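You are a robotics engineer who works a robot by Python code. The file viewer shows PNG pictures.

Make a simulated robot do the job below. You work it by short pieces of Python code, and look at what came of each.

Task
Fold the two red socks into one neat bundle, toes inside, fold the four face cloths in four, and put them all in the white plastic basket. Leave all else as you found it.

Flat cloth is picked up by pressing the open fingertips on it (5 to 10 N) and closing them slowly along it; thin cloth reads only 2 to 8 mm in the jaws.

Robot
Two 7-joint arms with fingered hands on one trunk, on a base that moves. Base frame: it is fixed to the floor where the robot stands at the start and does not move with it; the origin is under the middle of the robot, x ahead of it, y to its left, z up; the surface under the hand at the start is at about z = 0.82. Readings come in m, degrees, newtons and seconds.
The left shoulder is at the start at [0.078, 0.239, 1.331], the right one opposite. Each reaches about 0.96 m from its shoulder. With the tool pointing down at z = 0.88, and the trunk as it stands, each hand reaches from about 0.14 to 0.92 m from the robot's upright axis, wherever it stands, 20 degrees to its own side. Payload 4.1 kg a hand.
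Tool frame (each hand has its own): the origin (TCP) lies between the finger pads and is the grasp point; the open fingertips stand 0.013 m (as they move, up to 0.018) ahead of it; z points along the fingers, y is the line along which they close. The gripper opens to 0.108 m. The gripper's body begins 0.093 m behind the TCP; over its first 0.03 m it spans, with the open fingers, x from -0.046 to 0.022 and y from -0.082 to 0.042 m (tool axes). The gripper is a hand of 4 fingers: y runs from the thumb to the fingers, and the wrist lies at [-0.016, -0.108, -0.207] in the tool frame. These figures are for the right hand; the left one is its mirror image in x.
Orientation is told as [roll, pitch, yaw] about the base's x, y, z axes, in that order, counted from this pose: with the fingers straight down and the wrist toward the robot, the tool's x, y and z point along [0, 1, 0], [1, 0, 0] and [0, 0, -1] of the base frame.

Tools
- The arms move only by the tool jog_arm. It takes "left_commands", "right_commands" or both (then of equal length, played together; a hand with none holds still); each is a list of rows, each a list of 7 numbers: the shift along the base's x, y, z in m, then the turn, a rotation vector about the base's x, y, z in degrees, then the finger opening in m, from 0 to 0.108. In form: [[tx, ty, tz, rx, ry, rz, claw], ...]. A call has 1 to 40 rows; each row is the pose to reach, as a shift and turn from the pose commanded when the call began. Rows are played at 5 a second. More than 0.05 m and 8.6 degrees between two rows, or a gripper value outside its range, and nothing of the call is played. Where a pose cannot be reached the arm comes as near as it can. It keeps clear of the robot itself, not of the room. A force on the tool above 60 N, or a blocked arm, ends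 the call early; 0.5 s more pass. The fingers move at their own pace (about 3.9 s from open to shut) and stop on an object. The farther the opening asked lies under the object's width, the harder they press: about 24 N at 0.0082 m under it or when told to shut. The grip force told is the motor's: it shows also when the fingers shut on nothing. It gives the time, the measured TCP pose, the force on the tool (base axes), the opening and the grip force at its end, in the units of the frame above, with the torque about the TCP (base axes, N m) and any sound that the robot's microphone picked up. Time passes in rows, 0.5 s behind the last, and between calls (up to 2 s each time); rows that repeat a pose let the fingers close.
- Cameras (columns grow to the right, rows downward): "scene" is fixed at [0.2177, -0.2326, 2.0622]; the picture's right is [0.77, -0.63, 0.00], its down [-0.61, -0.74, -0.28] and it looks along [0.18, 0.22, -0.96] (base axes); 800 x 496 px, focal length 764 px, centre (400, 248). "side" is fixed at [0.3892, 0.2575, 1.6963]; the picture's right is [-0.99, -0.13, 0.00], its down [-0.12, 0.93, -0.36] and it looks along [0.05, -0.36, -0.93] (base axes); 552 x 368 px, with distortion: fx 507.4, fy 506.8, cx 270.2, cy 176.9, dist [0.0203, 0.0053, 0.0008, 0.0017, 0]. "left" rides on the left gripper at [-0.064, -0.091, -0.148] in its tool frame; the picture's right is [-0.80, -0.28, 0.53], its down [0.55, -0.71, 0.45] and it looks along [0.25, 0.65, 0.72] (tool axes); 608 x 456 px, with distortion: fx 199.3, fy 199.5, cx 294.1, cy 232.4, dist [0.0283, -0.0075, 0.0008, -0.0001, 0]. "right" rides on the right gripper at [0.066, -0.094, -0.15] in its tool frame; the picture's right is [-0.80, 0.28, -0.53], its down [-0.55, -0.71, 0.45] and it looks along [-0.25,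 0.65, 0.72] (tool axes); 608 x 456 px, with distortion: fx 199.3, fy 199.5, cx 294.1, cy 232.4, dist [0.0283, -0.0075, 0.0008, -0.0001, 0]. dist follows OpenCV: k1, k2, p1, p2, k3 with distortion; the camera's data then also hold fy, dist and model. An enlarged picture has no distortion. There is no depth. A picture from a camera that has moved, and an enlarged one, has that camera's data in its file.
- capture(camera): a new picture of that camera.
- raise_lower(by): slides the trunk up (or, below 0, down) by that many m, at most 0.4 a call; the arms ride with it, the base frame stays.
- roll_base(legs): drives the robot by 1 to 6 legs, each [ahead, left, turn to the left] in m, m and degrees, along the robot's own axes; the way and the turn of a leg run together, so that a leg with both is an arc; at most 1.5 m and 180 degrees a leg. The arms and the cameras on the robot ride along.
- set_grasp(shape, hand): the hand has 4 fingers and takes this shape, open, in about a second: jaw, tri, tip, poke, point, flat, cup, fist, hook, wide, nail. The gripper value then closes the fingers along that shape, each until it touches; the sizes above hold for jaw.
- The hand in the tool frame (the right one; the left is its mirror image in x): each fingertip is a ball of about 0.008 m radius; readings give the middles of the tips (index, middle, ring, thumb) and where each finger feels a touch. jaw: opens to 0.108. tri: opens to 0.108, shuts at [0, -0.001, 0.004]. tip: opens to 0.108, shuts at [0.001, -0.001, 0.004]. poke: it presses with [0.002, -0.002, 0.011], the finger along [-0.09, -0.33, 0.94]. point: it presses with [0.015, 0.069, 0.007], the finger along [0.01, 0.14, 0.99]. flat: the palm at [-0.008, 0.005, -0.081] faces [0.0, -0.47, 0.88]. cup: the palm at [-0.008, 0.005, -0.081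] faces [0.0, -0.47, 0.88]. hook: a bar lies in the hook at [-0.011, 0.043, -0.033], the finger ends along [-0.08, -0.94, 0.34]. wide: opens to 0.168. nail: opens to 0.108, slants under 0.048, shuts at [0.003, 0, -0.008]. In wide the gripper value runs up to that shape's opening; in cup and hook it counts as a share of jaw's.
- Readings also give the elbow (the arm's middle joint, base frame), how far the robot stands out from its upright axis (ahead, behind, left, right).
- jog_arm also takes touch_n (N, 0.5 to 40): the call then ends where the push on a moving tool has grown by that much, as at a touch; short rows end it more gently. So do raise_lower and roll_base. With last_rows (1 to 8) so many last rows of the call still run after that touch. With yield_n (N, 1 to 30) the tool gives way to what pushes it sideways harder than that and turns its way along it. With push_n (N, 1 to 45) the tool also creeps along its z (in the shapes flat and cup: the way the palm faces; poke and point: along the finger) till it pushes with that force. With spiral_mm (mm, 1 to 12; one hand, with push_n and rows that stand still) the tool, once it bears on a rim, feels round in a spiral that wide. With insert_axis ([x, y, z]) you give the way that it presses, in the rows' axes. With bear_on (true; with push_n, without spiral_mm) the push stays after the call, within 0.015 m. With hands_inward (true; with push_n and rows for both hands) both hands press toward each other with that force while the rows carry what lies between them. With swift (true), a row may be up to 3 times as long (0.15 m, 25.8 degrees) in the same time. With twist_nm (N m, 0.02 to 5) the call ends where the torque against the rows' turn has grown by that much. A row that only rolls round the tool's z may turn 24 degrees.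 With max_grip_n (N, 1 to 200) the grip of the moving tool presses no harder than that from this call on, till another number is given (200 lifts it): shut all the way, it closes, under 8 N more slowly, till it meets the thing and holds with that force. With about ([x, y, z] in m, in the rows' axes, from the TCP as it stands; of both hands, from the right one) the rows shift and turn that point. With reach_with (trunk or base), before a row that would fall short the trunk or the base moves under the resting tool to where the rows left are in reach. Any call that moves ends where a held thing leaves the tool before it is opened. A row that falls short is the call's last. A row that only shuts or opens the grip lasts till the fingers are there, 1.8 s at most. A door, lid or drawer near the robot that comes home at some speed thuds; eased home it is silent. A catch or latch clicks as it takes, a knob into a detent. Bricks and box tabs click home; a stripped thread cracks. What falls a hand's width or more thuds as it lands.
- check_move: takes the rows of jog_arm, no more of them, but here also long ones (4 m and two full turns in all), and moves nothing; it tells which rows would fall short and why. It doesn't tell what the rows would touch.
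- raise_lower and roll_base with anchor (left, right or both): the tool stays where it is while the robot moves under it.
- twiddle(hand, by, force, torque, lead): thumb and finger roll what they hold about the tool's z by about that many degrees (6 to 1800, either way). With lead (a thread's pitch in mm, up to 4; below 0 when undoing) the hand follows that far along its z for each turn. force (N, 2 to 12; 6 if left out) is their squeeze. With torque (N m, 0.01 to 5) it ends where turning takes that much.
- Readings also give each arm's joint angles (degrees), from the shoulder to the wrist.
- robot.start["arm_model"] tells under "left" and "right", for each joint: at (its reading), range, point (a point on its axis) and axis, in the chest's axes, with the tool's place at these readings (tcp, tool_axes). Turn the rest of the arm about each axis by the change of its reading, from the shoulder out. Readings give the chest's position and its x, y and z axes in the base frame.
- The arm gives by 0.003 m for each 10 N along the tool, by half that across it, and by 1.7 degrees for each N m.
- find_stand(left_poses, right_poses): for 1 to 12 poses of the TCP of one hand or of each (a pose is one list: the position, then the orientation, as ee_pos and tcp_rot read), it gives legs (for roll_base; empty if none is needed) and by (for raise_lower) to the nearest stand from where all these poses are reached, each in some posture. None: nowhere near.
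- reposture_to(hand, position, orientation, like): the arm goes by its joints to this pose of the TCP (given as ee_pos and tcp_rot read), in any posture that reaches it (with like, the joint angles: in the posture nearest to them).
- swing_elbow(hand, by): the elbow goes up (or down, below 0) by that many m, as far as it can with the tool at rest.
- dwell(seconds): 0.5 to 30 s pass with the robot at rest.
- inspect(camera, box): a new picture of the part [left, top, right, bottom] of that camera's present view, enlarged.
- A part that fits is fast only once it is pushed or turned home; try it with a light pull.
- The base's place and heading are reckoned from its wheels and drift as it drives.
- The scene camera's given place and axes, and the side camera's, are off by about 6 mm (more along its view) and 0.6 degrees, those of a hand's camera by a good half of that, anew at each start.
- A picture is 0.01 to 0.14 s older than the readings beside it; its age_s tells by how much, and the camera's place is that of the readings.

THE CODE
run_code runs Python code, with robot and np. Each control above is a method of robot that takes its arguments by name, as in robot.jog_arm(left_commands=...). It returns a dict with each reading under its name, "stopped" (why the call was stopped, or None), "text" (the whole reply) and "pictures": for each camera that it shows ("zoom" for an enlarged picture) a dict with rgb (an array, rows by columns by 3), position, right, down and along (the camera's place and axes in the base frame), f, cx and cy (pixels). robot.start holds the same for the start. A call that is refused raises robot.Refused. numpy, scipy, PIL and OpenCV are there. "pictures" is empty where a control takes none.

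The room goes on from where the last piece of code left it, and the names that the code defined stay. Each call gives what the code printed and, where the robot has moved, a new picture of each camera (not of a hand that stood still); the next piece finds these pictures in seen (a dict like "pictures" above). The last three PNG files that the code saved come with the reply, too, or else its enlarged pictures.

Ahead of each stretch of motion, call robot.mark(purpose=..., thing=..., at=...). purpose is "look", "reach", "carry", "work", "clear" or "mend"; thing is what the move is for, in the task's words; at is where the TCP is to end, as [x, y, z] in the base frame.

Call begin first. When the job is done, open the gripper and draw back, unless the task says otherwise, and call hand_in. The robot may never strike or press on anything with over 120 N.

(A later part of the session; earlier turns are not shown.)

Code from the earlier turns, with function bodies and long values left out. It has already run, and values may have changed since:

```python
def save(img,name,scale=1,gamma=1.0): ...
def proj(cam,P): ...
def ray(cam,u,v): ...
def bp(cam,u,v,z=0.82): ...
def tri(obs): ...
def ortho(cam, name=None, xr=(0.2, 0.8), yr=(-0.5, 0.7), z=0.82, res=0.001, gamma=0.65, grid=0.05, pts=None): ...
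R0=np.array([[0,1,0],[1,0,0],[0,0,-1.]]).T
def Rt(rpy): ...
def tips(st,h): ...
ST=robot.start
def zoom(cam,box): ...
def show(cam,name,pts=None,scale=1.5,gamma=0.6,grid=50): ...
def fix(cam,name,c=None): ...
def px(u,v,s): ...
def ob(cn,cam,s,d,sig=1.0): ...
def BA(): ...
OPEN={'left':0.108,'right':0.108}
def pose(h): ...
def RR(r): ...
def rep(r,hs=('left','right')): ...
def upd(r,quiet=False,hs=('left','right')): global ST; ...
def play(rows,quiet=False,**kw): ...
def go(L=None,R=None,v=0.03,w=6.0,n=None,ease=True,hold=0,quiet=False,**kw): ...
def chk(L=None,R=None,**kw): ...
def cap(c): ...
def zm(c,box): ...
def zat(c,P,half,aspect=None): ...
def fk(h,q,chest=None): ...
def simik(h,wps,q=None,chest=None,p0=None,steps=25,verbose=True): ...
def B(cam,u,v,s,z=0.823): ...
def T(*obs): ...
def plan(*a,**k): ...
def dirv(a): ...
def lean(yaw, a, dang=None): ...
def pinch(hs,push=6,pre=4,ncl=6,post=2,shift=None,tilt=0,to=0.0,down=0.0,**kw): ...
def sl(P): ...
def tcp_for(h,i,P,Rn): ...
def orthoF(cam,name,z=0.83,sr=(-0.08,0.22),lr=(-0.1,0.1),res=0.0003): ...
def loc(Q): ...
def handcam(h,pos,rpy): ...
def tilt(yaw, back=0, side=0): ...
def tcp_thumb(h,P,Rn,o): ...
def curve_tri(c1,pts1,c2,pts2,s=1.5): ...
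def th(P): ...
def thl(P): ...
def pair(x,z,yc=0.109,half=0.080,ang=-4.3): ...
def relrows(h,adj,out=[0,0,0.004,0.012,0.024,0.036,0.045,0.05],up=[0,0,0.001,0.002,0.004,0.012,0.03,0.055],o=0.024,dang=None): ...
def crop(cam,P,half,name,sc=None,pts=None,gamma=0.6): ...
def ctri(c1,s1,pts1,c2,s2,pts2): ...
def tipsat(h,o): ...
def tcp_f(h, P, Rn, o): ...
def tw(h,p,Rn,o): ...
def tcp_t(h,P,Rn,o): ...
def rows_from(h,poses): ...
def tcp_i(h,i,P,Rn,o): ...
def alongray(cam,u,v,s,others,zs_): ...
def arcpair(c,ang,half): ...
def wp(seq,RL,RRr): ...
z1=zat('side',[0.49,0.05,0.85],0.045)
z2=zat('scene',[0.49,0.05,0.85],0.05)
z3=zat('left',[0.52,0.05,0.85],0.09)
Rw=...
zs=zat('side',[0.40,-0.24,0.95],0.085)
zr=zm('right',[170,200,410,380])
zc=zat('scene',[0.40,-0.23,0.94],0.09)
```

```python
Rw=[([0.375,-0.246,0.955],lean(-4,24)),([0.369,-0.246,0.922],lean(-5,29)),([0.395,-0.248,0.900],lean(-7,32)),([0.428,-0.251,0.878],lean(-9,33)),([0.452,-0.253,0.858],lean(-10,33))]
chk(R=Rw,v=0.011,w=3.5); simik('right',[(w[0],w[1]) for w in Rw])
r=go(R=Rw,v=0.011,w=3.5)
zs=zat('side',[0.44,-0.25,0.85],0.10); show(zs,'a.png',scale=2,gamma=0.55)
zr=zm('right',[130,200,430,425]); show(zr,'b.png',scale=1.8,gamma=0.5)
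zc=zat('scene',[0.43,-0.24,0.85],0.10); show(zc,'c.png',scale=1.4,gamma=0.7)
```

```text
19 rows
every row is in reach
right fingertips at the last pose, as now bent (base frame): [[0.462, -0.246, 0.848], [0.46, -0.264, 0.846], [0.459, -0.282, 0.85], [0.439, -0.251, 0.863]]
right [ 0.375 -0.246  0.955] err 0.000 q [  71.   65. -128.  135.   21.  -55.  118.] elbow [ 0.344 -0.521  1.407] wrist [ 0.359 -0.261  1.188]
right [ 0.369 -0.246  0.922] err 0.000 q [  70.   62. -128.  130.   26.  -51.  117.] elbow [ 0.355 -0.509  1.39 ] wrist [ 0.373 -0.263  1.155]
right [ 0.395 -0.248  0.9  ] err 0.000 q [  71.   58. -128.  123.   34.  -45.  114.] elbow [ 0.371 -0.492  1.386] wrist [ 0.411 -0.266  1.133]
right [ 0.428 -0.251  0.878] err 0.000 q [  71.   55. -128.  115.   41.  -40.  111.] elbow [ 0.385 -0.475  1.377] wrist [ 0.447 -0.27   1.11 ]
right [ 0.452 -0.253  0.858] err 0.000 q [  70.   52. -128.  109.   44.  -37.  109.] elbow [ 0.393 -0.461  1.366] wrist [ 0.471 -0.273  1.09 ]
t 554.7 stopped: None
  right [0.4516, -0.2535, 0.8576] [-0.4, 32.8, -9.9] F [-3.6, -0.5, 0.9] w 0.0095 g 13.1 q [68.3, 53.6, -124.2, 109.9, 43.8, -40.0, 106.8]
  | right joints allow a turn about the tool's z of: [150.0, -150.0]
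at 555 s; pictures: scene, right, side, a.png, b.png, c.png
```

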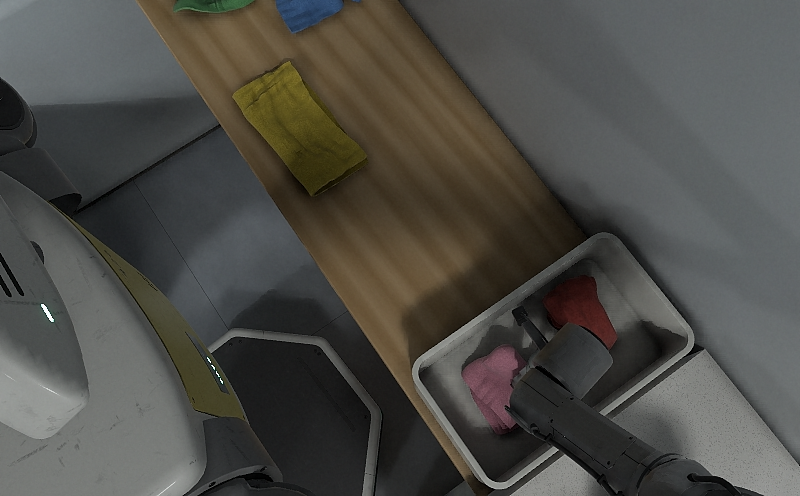

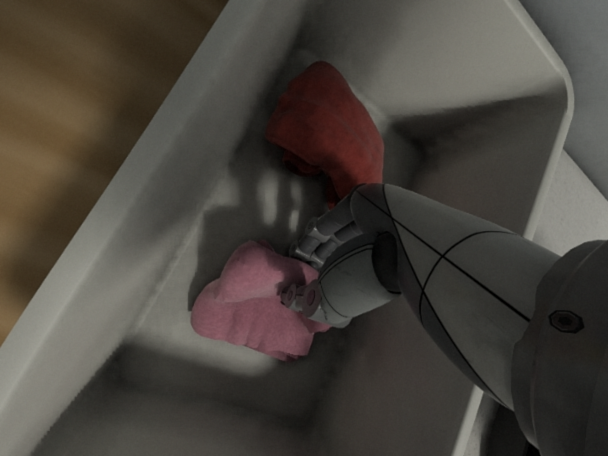

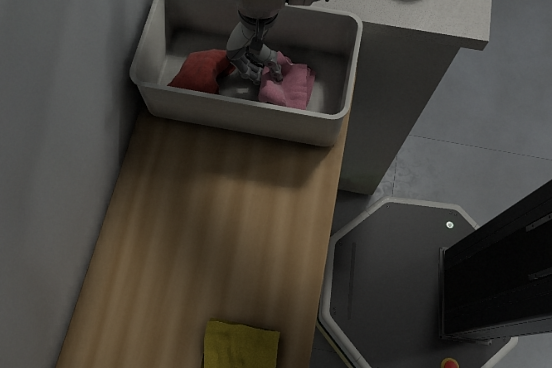

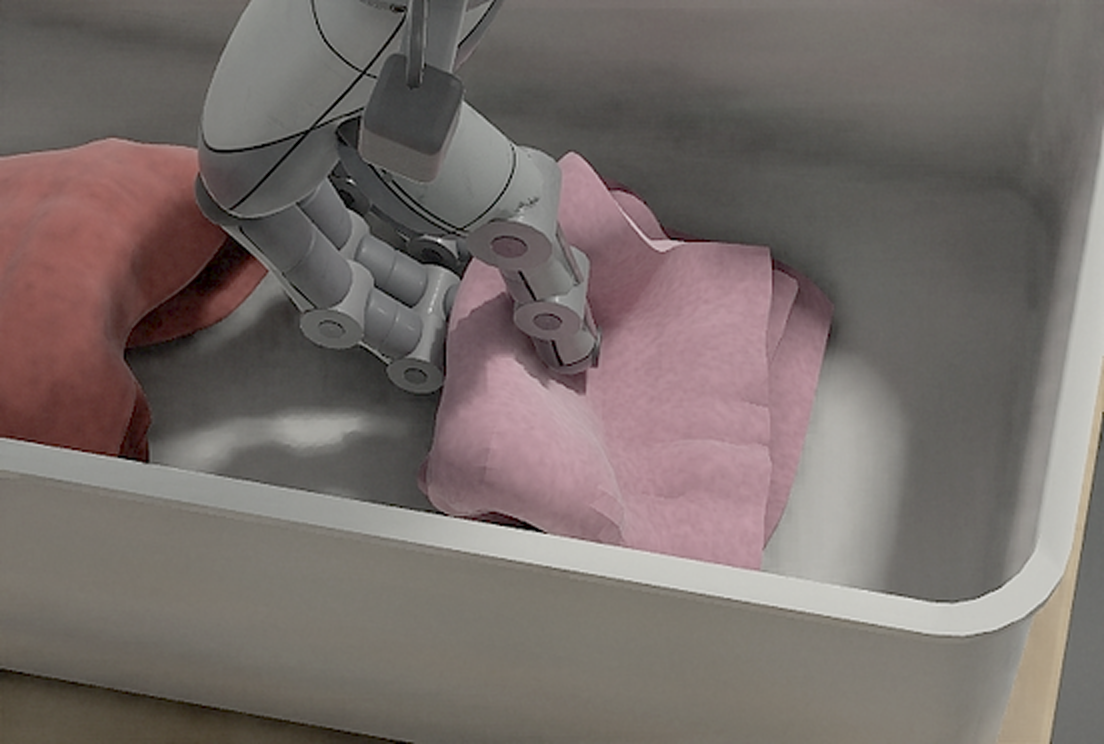

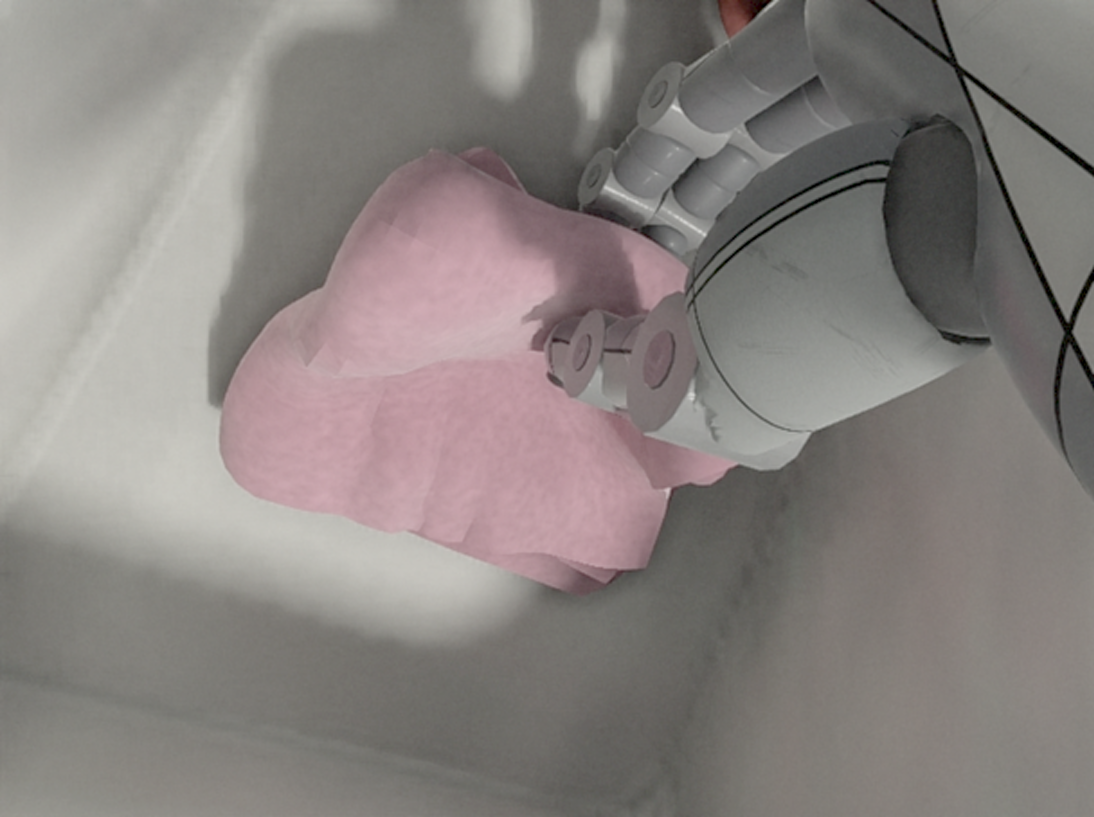

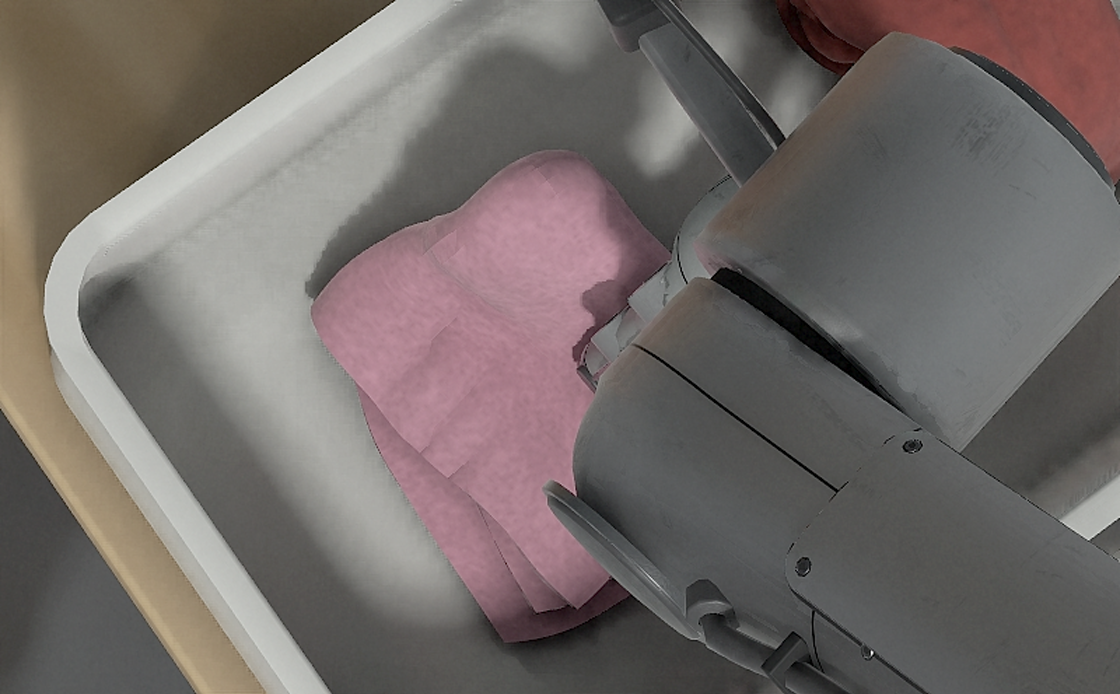

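```python
robot.mark(purpose='clear',thing='pink face cloth',at=[0.53,-0.245,0.96])
o=0.026
seq=[([0.434,-0.251,0.861],33),([0.430,-0.250,0.864],33),([0.430,-0.250,0.865],32),([0.436,-0.251,0.866],28),([0.447,-0.252,0.868],22),([0.460,-0.253,0.871],15),([0.473,-0.254,0.875],8),([0.486,-0.255,0.882],2),([0.497,-0.255,0.895],-2),([0.504,-0.252,0.92],-3),([0.507,-0.247,0.955],-2)]
poses=[(tcp_t('right',P,lean(-10,a),o),lean(-10+i*0.8,a),o) for i,(P,a) in enumerate(seq)]
poses[0]=(np.array([0.449,-0.253,0.855]),lean(-10,33),o); poses[1]=(np.array([0.449,-0.253,0.855]),lean(-10,33),o)
for p_,R_,o_ in poses: print(p_.round(3),tw('right',p_,R_,o)[1].round(3))
r=play({'right':rows_from('right',poses)},max_grip_n=200)
zs=zat('side',[0.45,-0.25,0.85],0.10); show(zs,'a.png',scale=2,gamma=0.55)
zr=zm('right',[100,200,420,440]); show(zr,'b.png',scale=1.8,gamma=0.5)
zc=zat('scene',[0.43,-0.24,0.85],0.10); show(zc,'c.png',scale=1.4,gamma=0.7)
```

```text
[ 0.449 -0.253  0.855] [ 0.463 -0.265  0.84 ]
[ 0.449 -0.253  0.855] [ 0.463 -0.265  0.84 ]
[ 0.45  -0.252  0.856] [ 0.464 -0.263  0.841]
[ 0.457 -0.253  0.858] [ 0.472 -0.264  0.845]
[ 0.468 -0.254  0.862] [ 0.485 -0.265  0.851]
[ 0.482 -0.255  0.868] [ 0.5   -0.266  0.859]
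[ 0.495 -0.256  0.875] [ 0.515 -0.267  0.868]
[ 0.508 -0.257  0.884] [ 0.528 -0.268  0.879]
[ 0.519 -0.257  0.898] [ 0.539 -0.268  0.896]
[ 0.526 -0.254  0.924] [ 0.547 -0.264  0.921]
[ 0.529 -0.249  0.958] [ 0.55  -0.259  0.956]
t 557.6 stopped: None
  right [0.5299, -0.2487, 0.9582] [0.3, -2.1, -1.9] F [0.3, -0.5, -1.3] w 0.0255 g 0.1 q [61.9, 63.6, -114.4, 120.5, -0.4, -58.7, 119.8]
  | right joints allow a turn about the tool's z of: [90.0, -350.0]
at 558 s; pictures: scene, right, side, a.png, b.png, c.png
```

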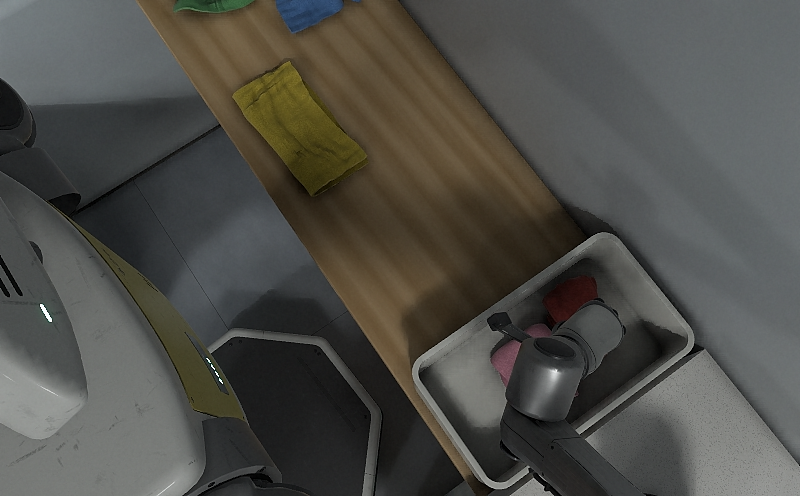

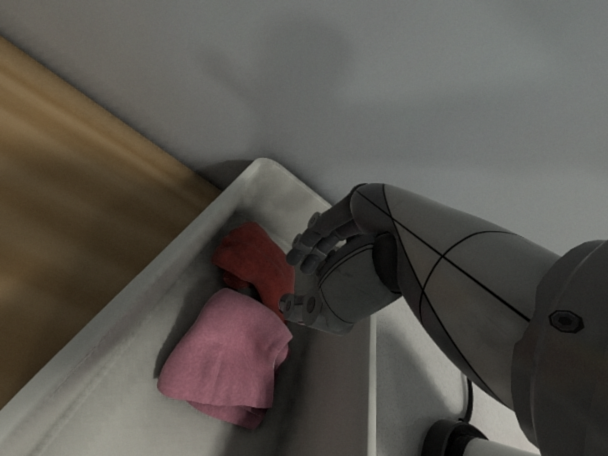

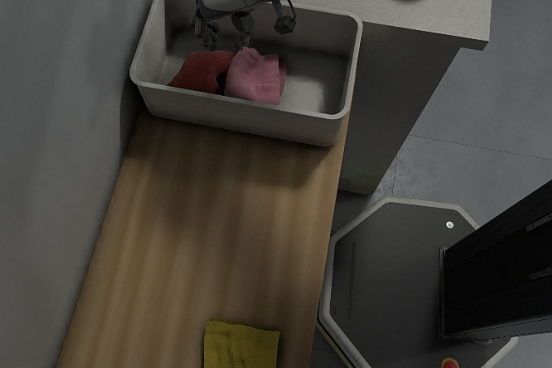

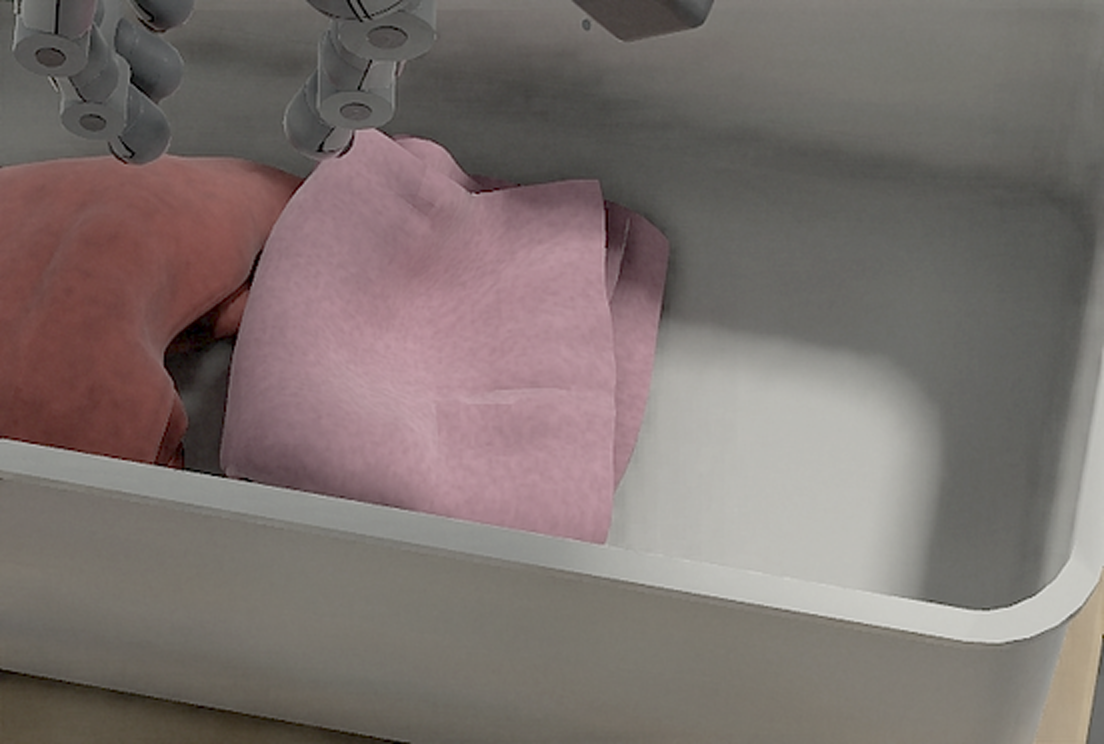

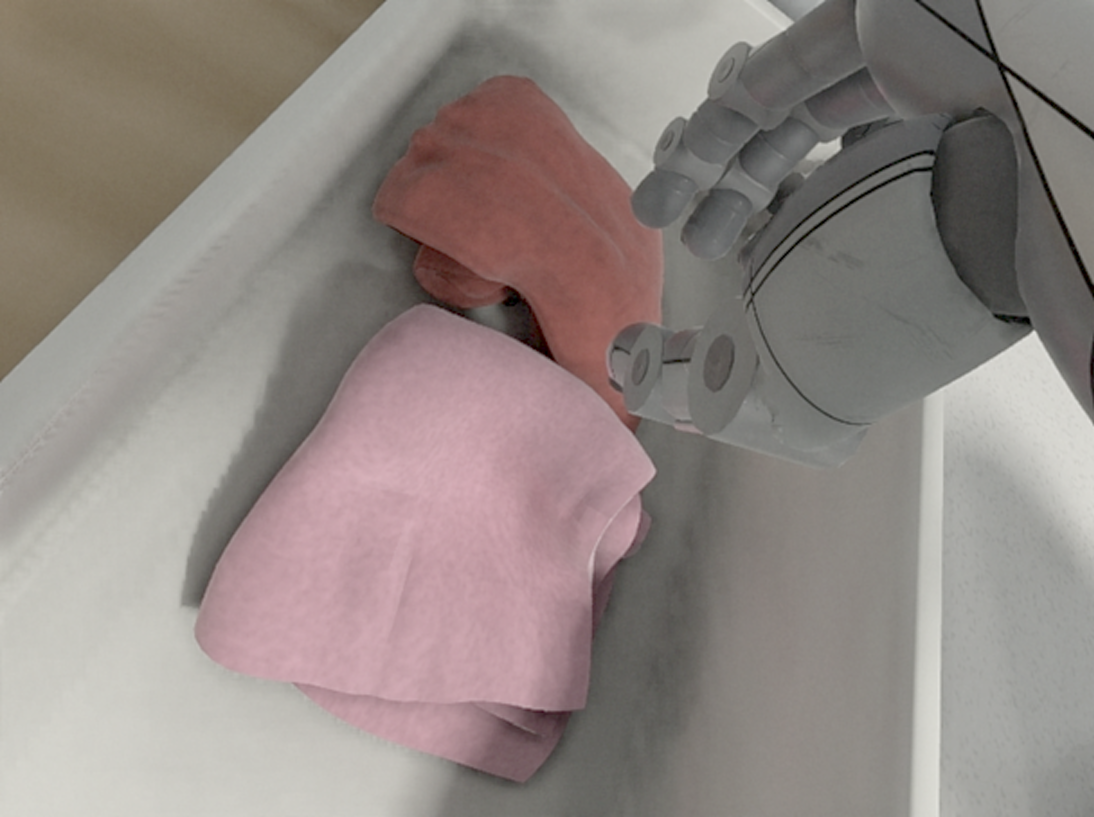

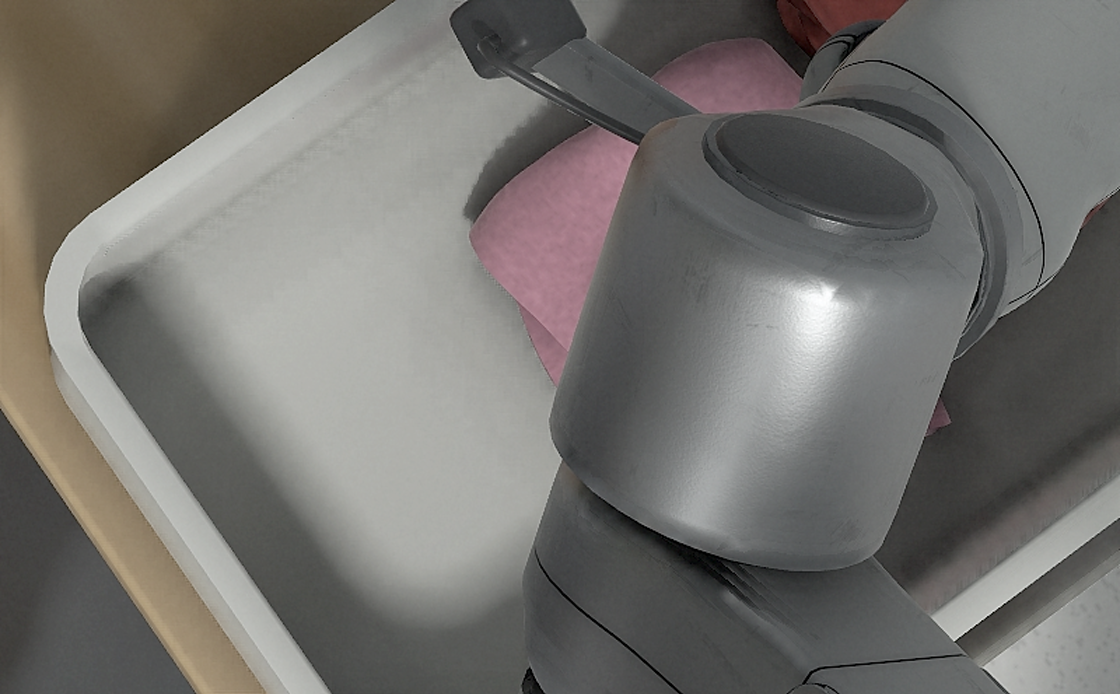

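```python
print('fin tip',T((zs,358,130,2),(zr,655,470,1.8)),T((zr,655,470,1.8),(zc,948,422,1.4)))
print('dip',T((zs,475,193,2),(zr,595,570,1.8)))
print('c1',T((zs,598,181,2),(zr,584,708,1.8)))
print('c2',T((zs,628,220,2),(zr,535,735,1.8)))
print('c3',T((zs,669,240,2),(zr,525,780,1.8)))
print('crease far-left',T((zs,225,472,2),(zr,420,306,1.8),(zc,755,40,1.4)))
print('near-left',T((zr,197,635,1.8),(zc,470,235,1.4)))
print('inner fin',T((zs,420,140,2),(zr,638,510,1.8)))
print('fold line'); ctri(zs,2,[(310,175),(270,225),(245,290),(232,370)],zr,1.8,[(655,470),(630,425),(590,385),(540,352),(480,322),(425,305)])
```

```text
fin tip (array([ 0.5085, -0.2974,  0.8845]), np.float64(1.1)) (array([ 0.5148, -0.3251,  0.8364]), np.float64(17.3))
dip (array([ 0.4781, -0.2944,  0.8661]), np.float64(2.6))
c1 (array([ 0.4463, -0.3126,  0.849 ]), np.float64(3.0))
c2 (array([ 0.4365, -0.2947,  0.8583]), np.float64(4.6))
c3 (array([ 0.4258, -0.3121,  0.8241]), np.float64(3.7))
crease far-left (array([ 0.5331, -0.2081,  0.8528]), np.float64(2.2))
near-left (array([ 0.4349, -0.1991,  0.8281]), np.float64(2.4))
inner fin (array([ 0.4897, -0.2834,  0.9044]), np.float64(2.3))
fold line
(310, 175) [ 0.518 -0.278  0.89 ] 0.1
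(270, 225) [ 0.529 -0.273  0.872] 0.0
(245, 290) [ 0.533 -0.255  0.867] 0.0
(232, 370) [ 0.532 -0.228  0.87 ] 0.0
at 558 s; pictures: none, as the robot has not moved
```

```python
robot.mark(purpose='mend',thing='pink face cloth (smooth its fold flat)',at=[0.44,-0.266,0.85])
o=0.012; Rn=lean(-3,-14)
P=tcp_t('right',[0.454,-0.266,0.8435],Rn,o); print(P.round(4),tw('right',P,Rn,o).round(4))
Rw=[([0.49,-0.258,0.945],lean(-3,-6),o),(P+[-0.004,0,0.04],lean(-3,-13),o),(P,Rn,o)]
chk(R=Rw,v=0.015,w=4); simik('right',[(w[0],w[1]) for w in Rw]+[([0.44,-0.266,0.85],lean(-3,-5))])
r=go(R=Rw,v=0.015,w=4,hold=1)
print(tips(ST,'right').round(4))
zs=zat('side',[0.46,-0.25,0.85],0.09); show(zs,'a.png',scale=2,gamma=0.55)
zr=zm('right',[130,160,430,385]); show(zr,'b.png',scale=1.8,gamma=0.5)
```

```text
[ 0.468  -0.2647  0.8497] [[ 0.4829 -0.257   0.8495]
 [ 0.4819 -0.275   0.8495]
 [ 0.4804 -0.2924  0.8522]
 [ 0.454  -0.266   0.8435]]
12 rows
every row is in reach
right fingertips at the last pose, as now bent (base frame): [[0.489, -0.257, 0.85], [0.488, -0.276, 0.851], [0.487, -0.293, 0.855], [0.447, -0.264, 0.842]]
right [ 0.49  -0.258  0.945] err 0.000 q [  56.   64. -115.  122.  -11.  -65.  124.] elbow [ 0.313 -0.535  1.339] wrist [ 0.36  -0.267  1.139]
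right [ 0.464 -0.265  0.89 ] err 0.000 q [  46.   60. -116.  114.  -26.  -69.  132.] elbow [ 0.292 -0.529  1.283] wrist [ 0.311 -0.273  1.067]
right [ 0.468 -0.265  0.85 ] err 0.000 q [  43.   56. -116.  106.  -29.  -68.  135.] elbow [ 0.291 -0.515  1.255] wrist [ 0.312 -0.273  1.024]
right [ 0.44  -0.266  0.85 ] err 0.000 q [  45.   58. -117.  111.  -21.  -64.  131.] elbow [ 0.294 -0.523  1.273] wrist [ 0.313 -0.276  1.047]
t 560.6 stopped: None
  right [0.467, -0.2643, 0.8515] [0.1, -13.5, -2.9] F [-1.8, 0.4, 4.7] w 0.0115 g 0.1 q [43.9, 56.2, -116.7, 107.0, -28.7, -67.8, 135.6]
  | right joints allow a turn about the tool's z of: [100.0, -100.0]
[[ 0.4824 -0.2558  0.851 ]
 [ 0.4815 -0.2752  0.8511]
 [ 0.4793 -0.292   0.8537]
 [ 0.4534 -0.2633  0.8452]]
at 561 s; pictures: scene, right, side, a.png, b.png
```

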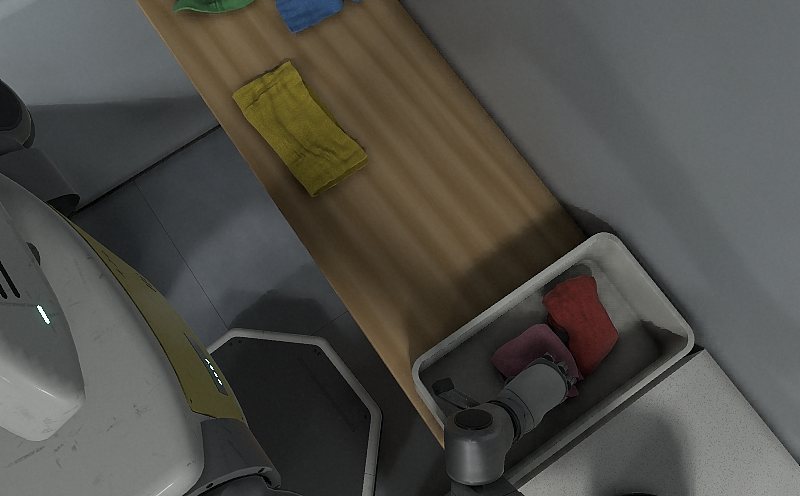

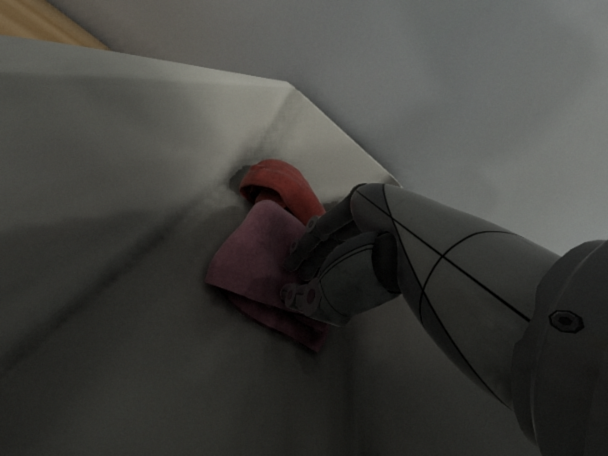

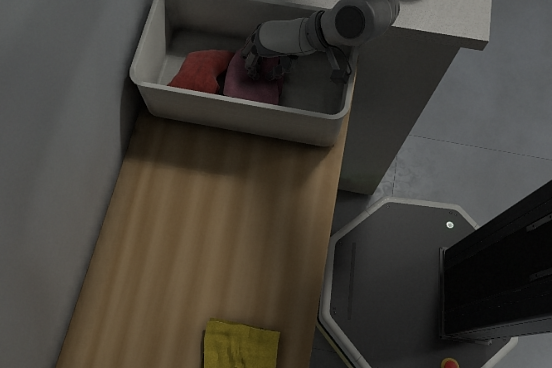

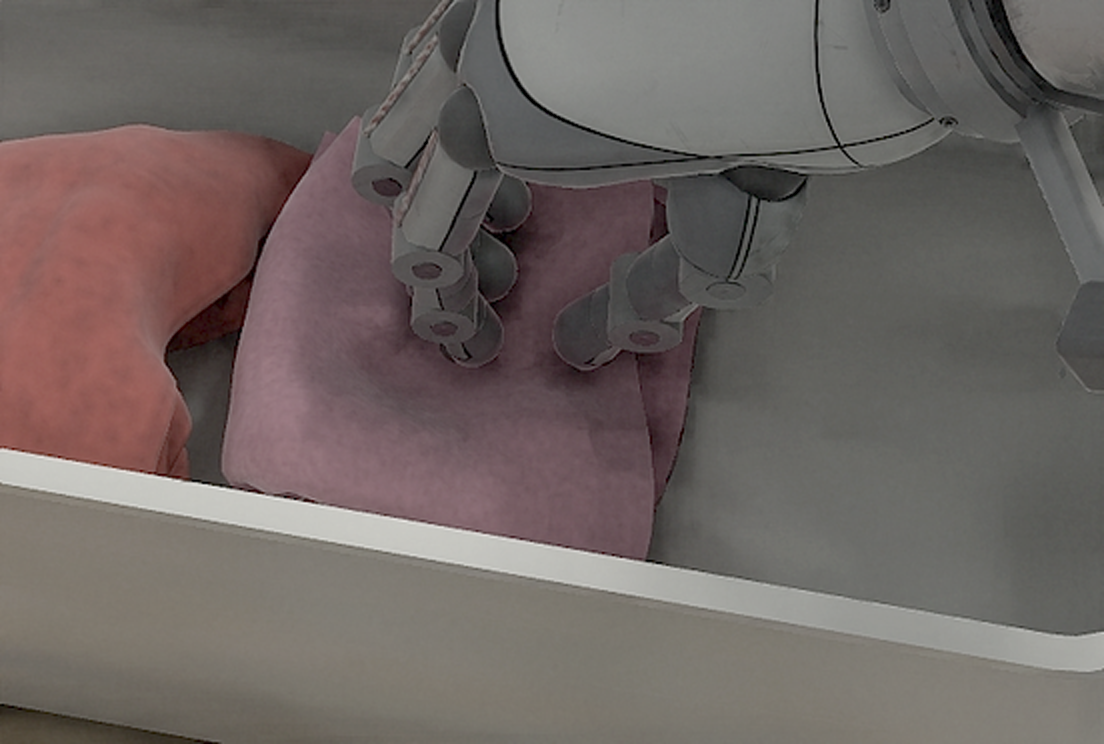

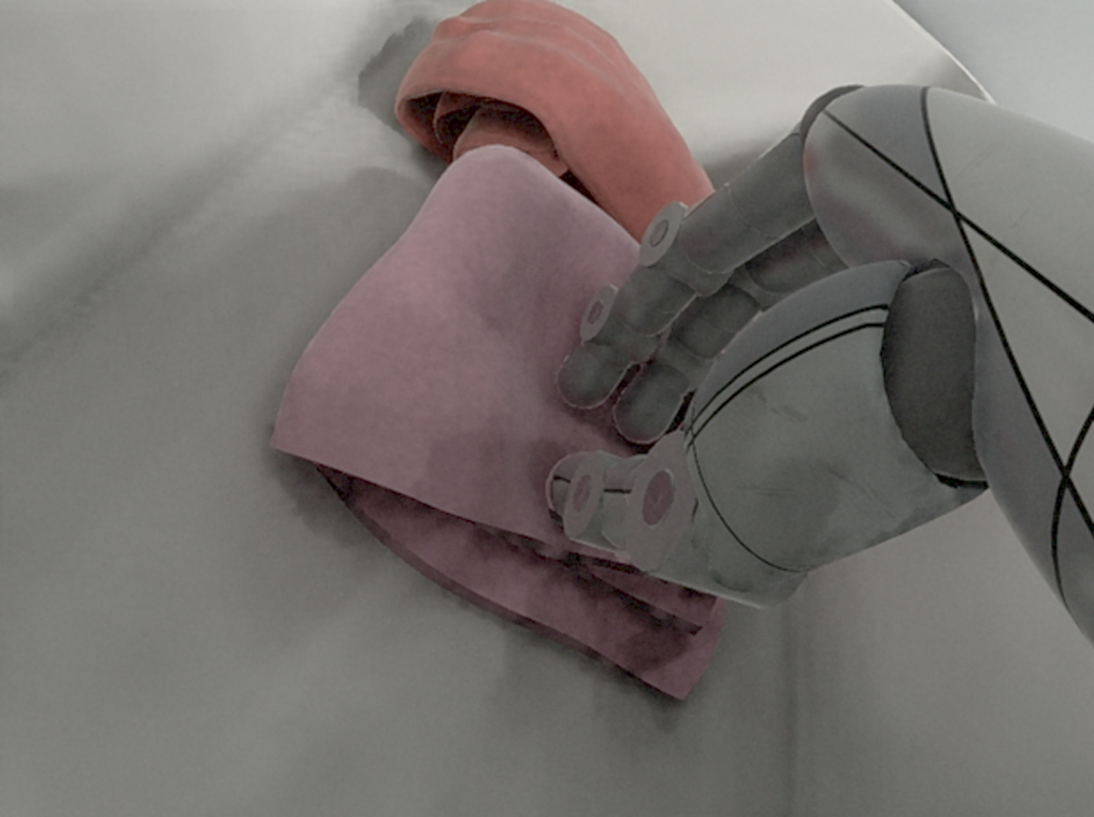

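```python
s=zat('side',(0.47,-0.25,0.84),0.13); show(s,'a.png',scale=1.6)
r=cap('right'); show(r,'b.png',scale=1.6)
c=cap('scene'); show(c,'c.png',scale=1.4)
print(pose('right')[0],ST['right_tcp_rot'],OPEN,tips(ST,'right').round(3))
```

```text
[ 0.467  -0.2643  0.8515] [0.1, -13.5, -2.9] {'left': 0.032, 'right': 0.012} [[ 0.482 -0.256  0.851]
 [ 0.481 -0.275  0.851]
 [ 0.479 -0.292  0.854]
 [ 0.453 -0.263  0.845]]
at 561 s; pictures: a.png, b.png, c.png
```

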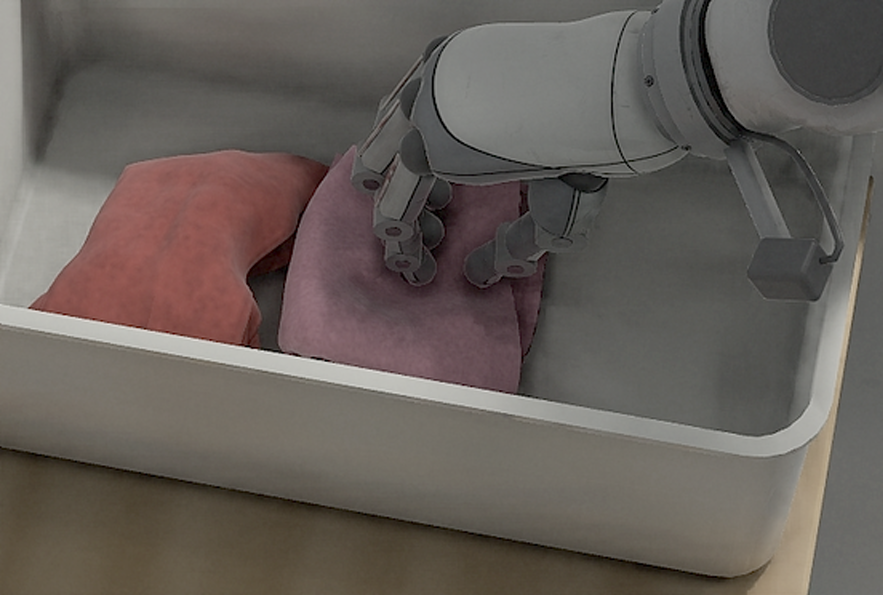

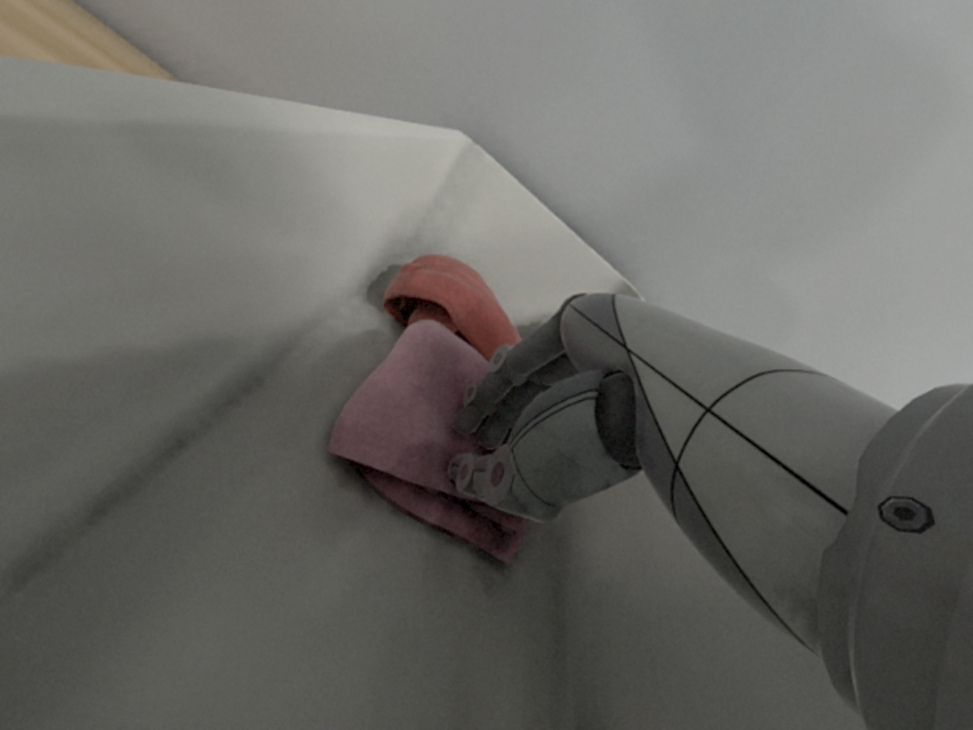

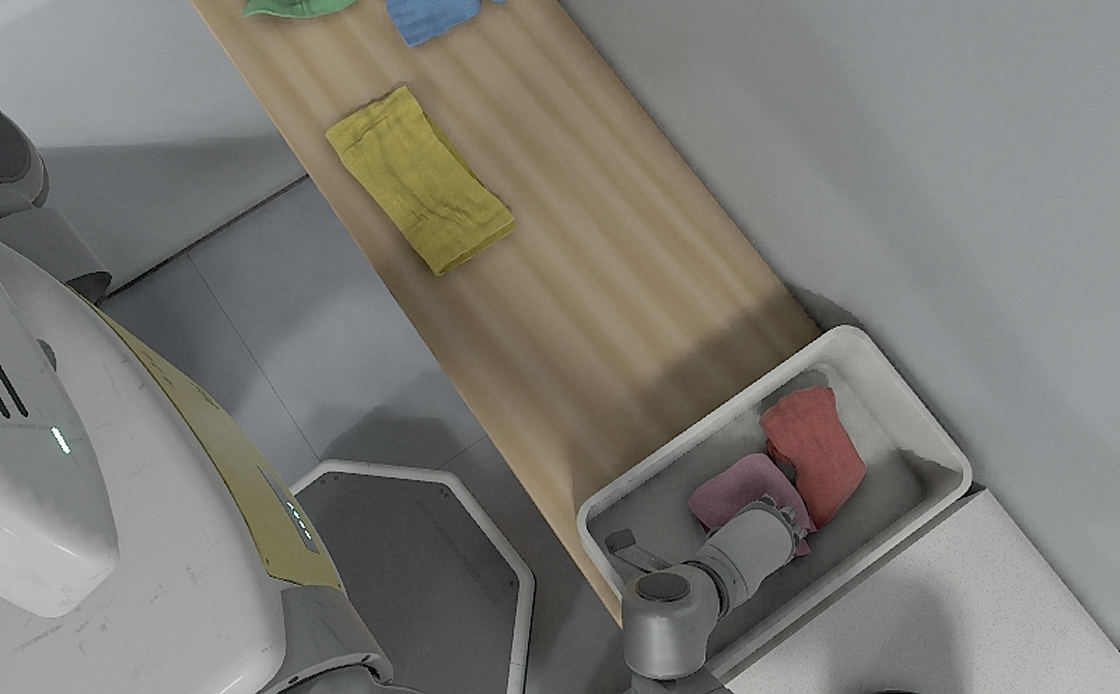

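```python
robot.mark(purpose='mend',thing='pink face cloth',at=[0.44,-0.266,0.85])
poses=[]
n=12
for s in np.linspace(0,1,n+1)[1:]:
    o=0.012+(0.085-0.012)*s
    Rn=lean(-3,-14+9*s)
    P=np.array([0.453-0.06*s,-0.263+0.005*s,0.8435])
    poses.append((tcp_t('right',P,Rn,o),Rn,o))
A=rows_from('right',poses)
print(A.round(4))
for p,Rn,o in poses[::3]+[poses[-1]]:
    print((p+tipsat('right',o)@(Rn.as_matrix()@R0).T).round(3).tolist())
play({'right':A})
print(tips(ST,'right').round(3))
s=zat('side',(0.47,-0.25,0.84),0.13); show(s,'a.png',scale=1.6)
r=cap('right'); show(r,'b.png',scale=1.6)
```

```text
[[-0.002   0.0028 -0.0012 -0.0843  0.2547 -0.1231  0.0181]
 [-0.0039  0.0031 -0.0008 -0.0458  1.0037 -0.1225  0.0242]
 [-0.0059  0.0033 -0.0004 -0.0074  1.7527 -0.1218  0.0302]
 [-0.0078  0.0036 -0.0002  0.0311  2.5017 -0.1212  0.0363]
 [-0.0097  0.0038  0.      0.0695  3.2507 -0.1206  0.0424]
 [-0.0116  0.0041  0.0002  0.108   3.9997 -0.1199  0.0485]
 [-0.0135  0.0044  0.0002  0.1464  4.7488 -0.1192  0.0546]
 [-0.0154  0.0046  0.0001  0.1849  5.4978 -0.1186  0.0607]
 [-0.0173  0.0049  0.      0.2234  6.2468 -0.1179  0.0668]
 [-0.0191  0.0051 -0.0002  0.2618  6.9958 -0.1173  0.0728]
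 [-0.021   0.0054 -0.0005  0.3003  7.7448 -0.1166  0.0789]
 [-0.0229  0.0056 -0.0008  0.3388  8.4938 -0.1159  0.085 ]]
[[0.483, -0.254, 0.851], [0.482, -0.272, 0.851], [0.48, -0.289, 0.853], [0.448, -0.263, 0.844]]
[[0.486, -0.254, 0.853], [0.485, -0.272, 0.853], [0.484, -0.289, 0.855], [0.433, -0.261, 0.844]]
[[0.489, -0.253, 0.853], [0.488, -0.271, 0.853], [0.487, -0.289, 0.856], [0.418, -0.26, 0.844]]
[[0.493, -0.253, 0.853], [0.492, -0.271, 0.853], [0.491, -0.288, 0.855], [0.403, -0.259, 0.844]]
[[0.495, -0.253, 0.851], [0.494, -0.271, 0.851], [0.493, -0.288, 0.854], [0.393, -0.258, 0.844]]
t 564.2 stopped: None
  right [0.445, -0.2594, 0.8496] [0.1, -5.5, -3.1] F [-0.2, -0.5, 0.9] w 0.0878 g 0.0 q [46.1, 57.2, -117.9, 111.5, -20.8, -65.0, 132.0]
  | right joints allow a turn about the tool's z of: [90.0, -50.0]
[[ 0.497 -0.253  0.851]
 [ 0.495 -0.273  0.85 ]
 [ 0.494 -0.29   0.855]
 [ 0.395 -0.263  0.842]]
at 564 s; pictures: scene, right, side, a.png, b.png
```

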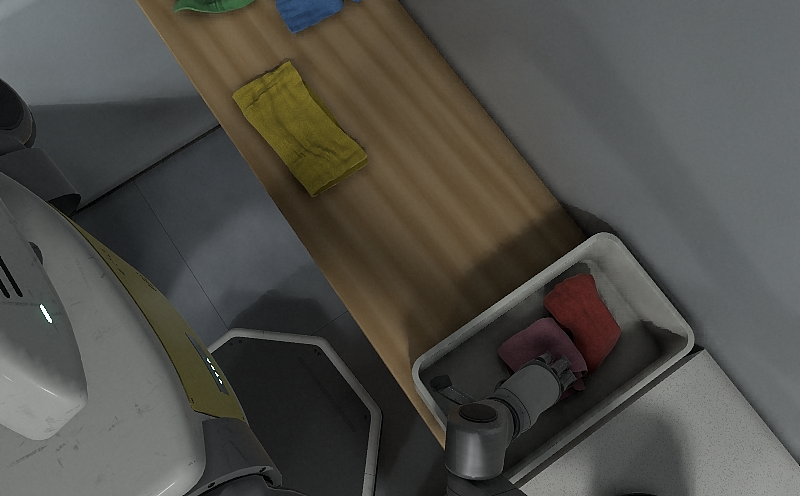

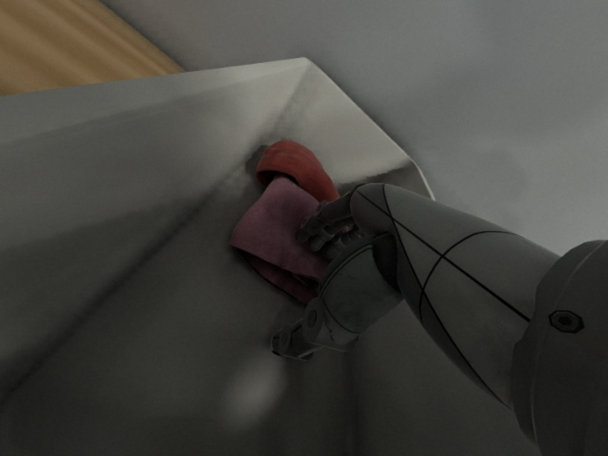

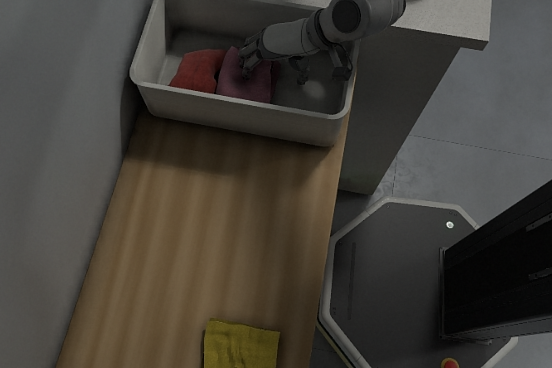

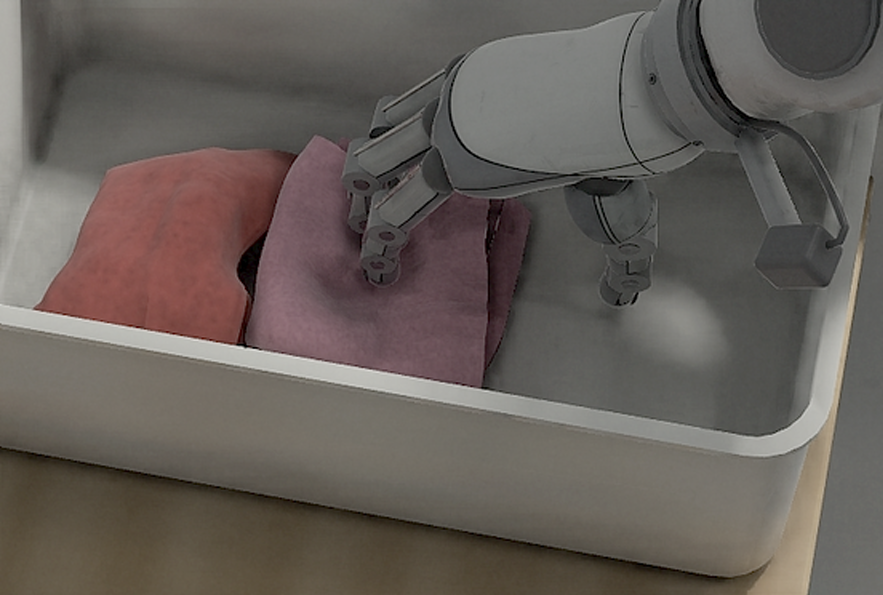

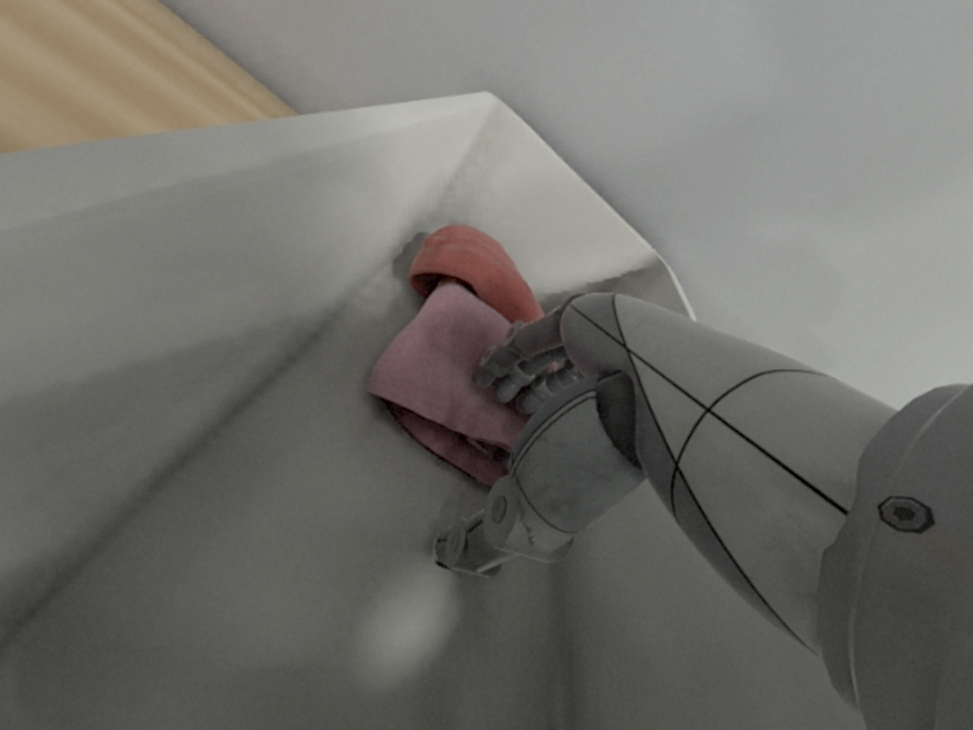

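```python
robot.mark(purpose='mend',thing='pink face cloth',at=[0.42,-0.256,0.85])
poses=[]
f0=tips(ST,'right')[:2].mean(0); print(f0)
seq=[(0.0,0.849,-2,0.085),(0.0,0.8465,1,0.085),(0.002,0.8445,4,0.085)]
for s in np.linspace(0,1,8)[1:]:
    seq.append((0.002+0.05*s,0.8445,4+4*s,0.085-0.042*s))
for dx,z,a,o in seq:
    Rn=lean(-3,a)
    P=np.array([f0[0]-dx,f0[1]+dx*0.12,z])
    poses.append((tcp_f('right',P,Rn,o),Rn,o))
A=rows_from('right',poses)
for p,Rn,o in poses[::3]+[poses[-1]]:
    print(p.round(3),(p+tipsat('right',o)@(Rn.as_matrix()@R0).T).round(3).tolist(), 'cam',(p+(Rn.as_matrix()@R0)@[0.066,-0.094,-0.15]).round(3))
play({'right':A})
print(tips(ST,'right').round(3))
s=zat('side',(0.47,-0.25,0.84),0.13); show(s,'a.png',scale=1.6)
r=cap('right'); show(r,'b.png',scale=1.6)
```

```text
[ 0.4959 -0.2627  0.8504]
[ 0.445 -0.26   0.851] [[0.496, -0.254, 0.849], [0.495, -0.272, 0.849], [0.494, -0.289, 0.852], [0.394, -0.259, 0.846]] cam [ 0.35  -0.188  0.998]
[ 0.44  -0.259  0.852] [[0.487, -0.253, 0.844], [0.486, -0.271, 0.844], [0.486, -0.288, 0.847], [0.391, -0.258, 0.853]] cam [ 0.362 -0.188  1.009]
[ 0.428 -0.257  0.852] [[0.466, -0.25, 0.844], [0.465, -0.268, 0.844], [0.464, -0.286, 0.847], [0.388, -0.256, 0.854]] cam [ 0.354 -0.187  1.012]
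[ 0.415 -0.254  0.852] [[0.444, -0.247, 0.844], [0.443, -0.265, 0.844], [0.443, -0.283, 0.847], [0.385, -0.255, 0.854]] cam [ 0.347 -0.185  1.014]
[ 0.415 -0.254  0.852] [[0.444, -0.247, 0.844], [0.443, -0.265, 0.844], [0.443, -0.283, 0.847], [0.385, -0.255, 0.854]] cam [ 0.347 -0.185  1.014]
t 566.7 stopped: None
  right [0.4169, -0.2532, 0.8537] [-0.3, 7.4, -3.1] F [1.9, -0.2, 7.8] w 0.0465 g 0.1 q [51.4, 58.5, -120.0, 117.2, -5.7, -59.8, 125.6]
  | right joints allow a turn about the tool's z of: [90.0, -350.0]
[[ 0.447 -0.246  0.847]
 [ 0.446 -0.265  0.846]
 [ 0.444 -0.283  0.85 ]
 [ 0.387 -0.254  0.855]]
at 567 s; pictures: scene, right, side, a.png, b.png
```

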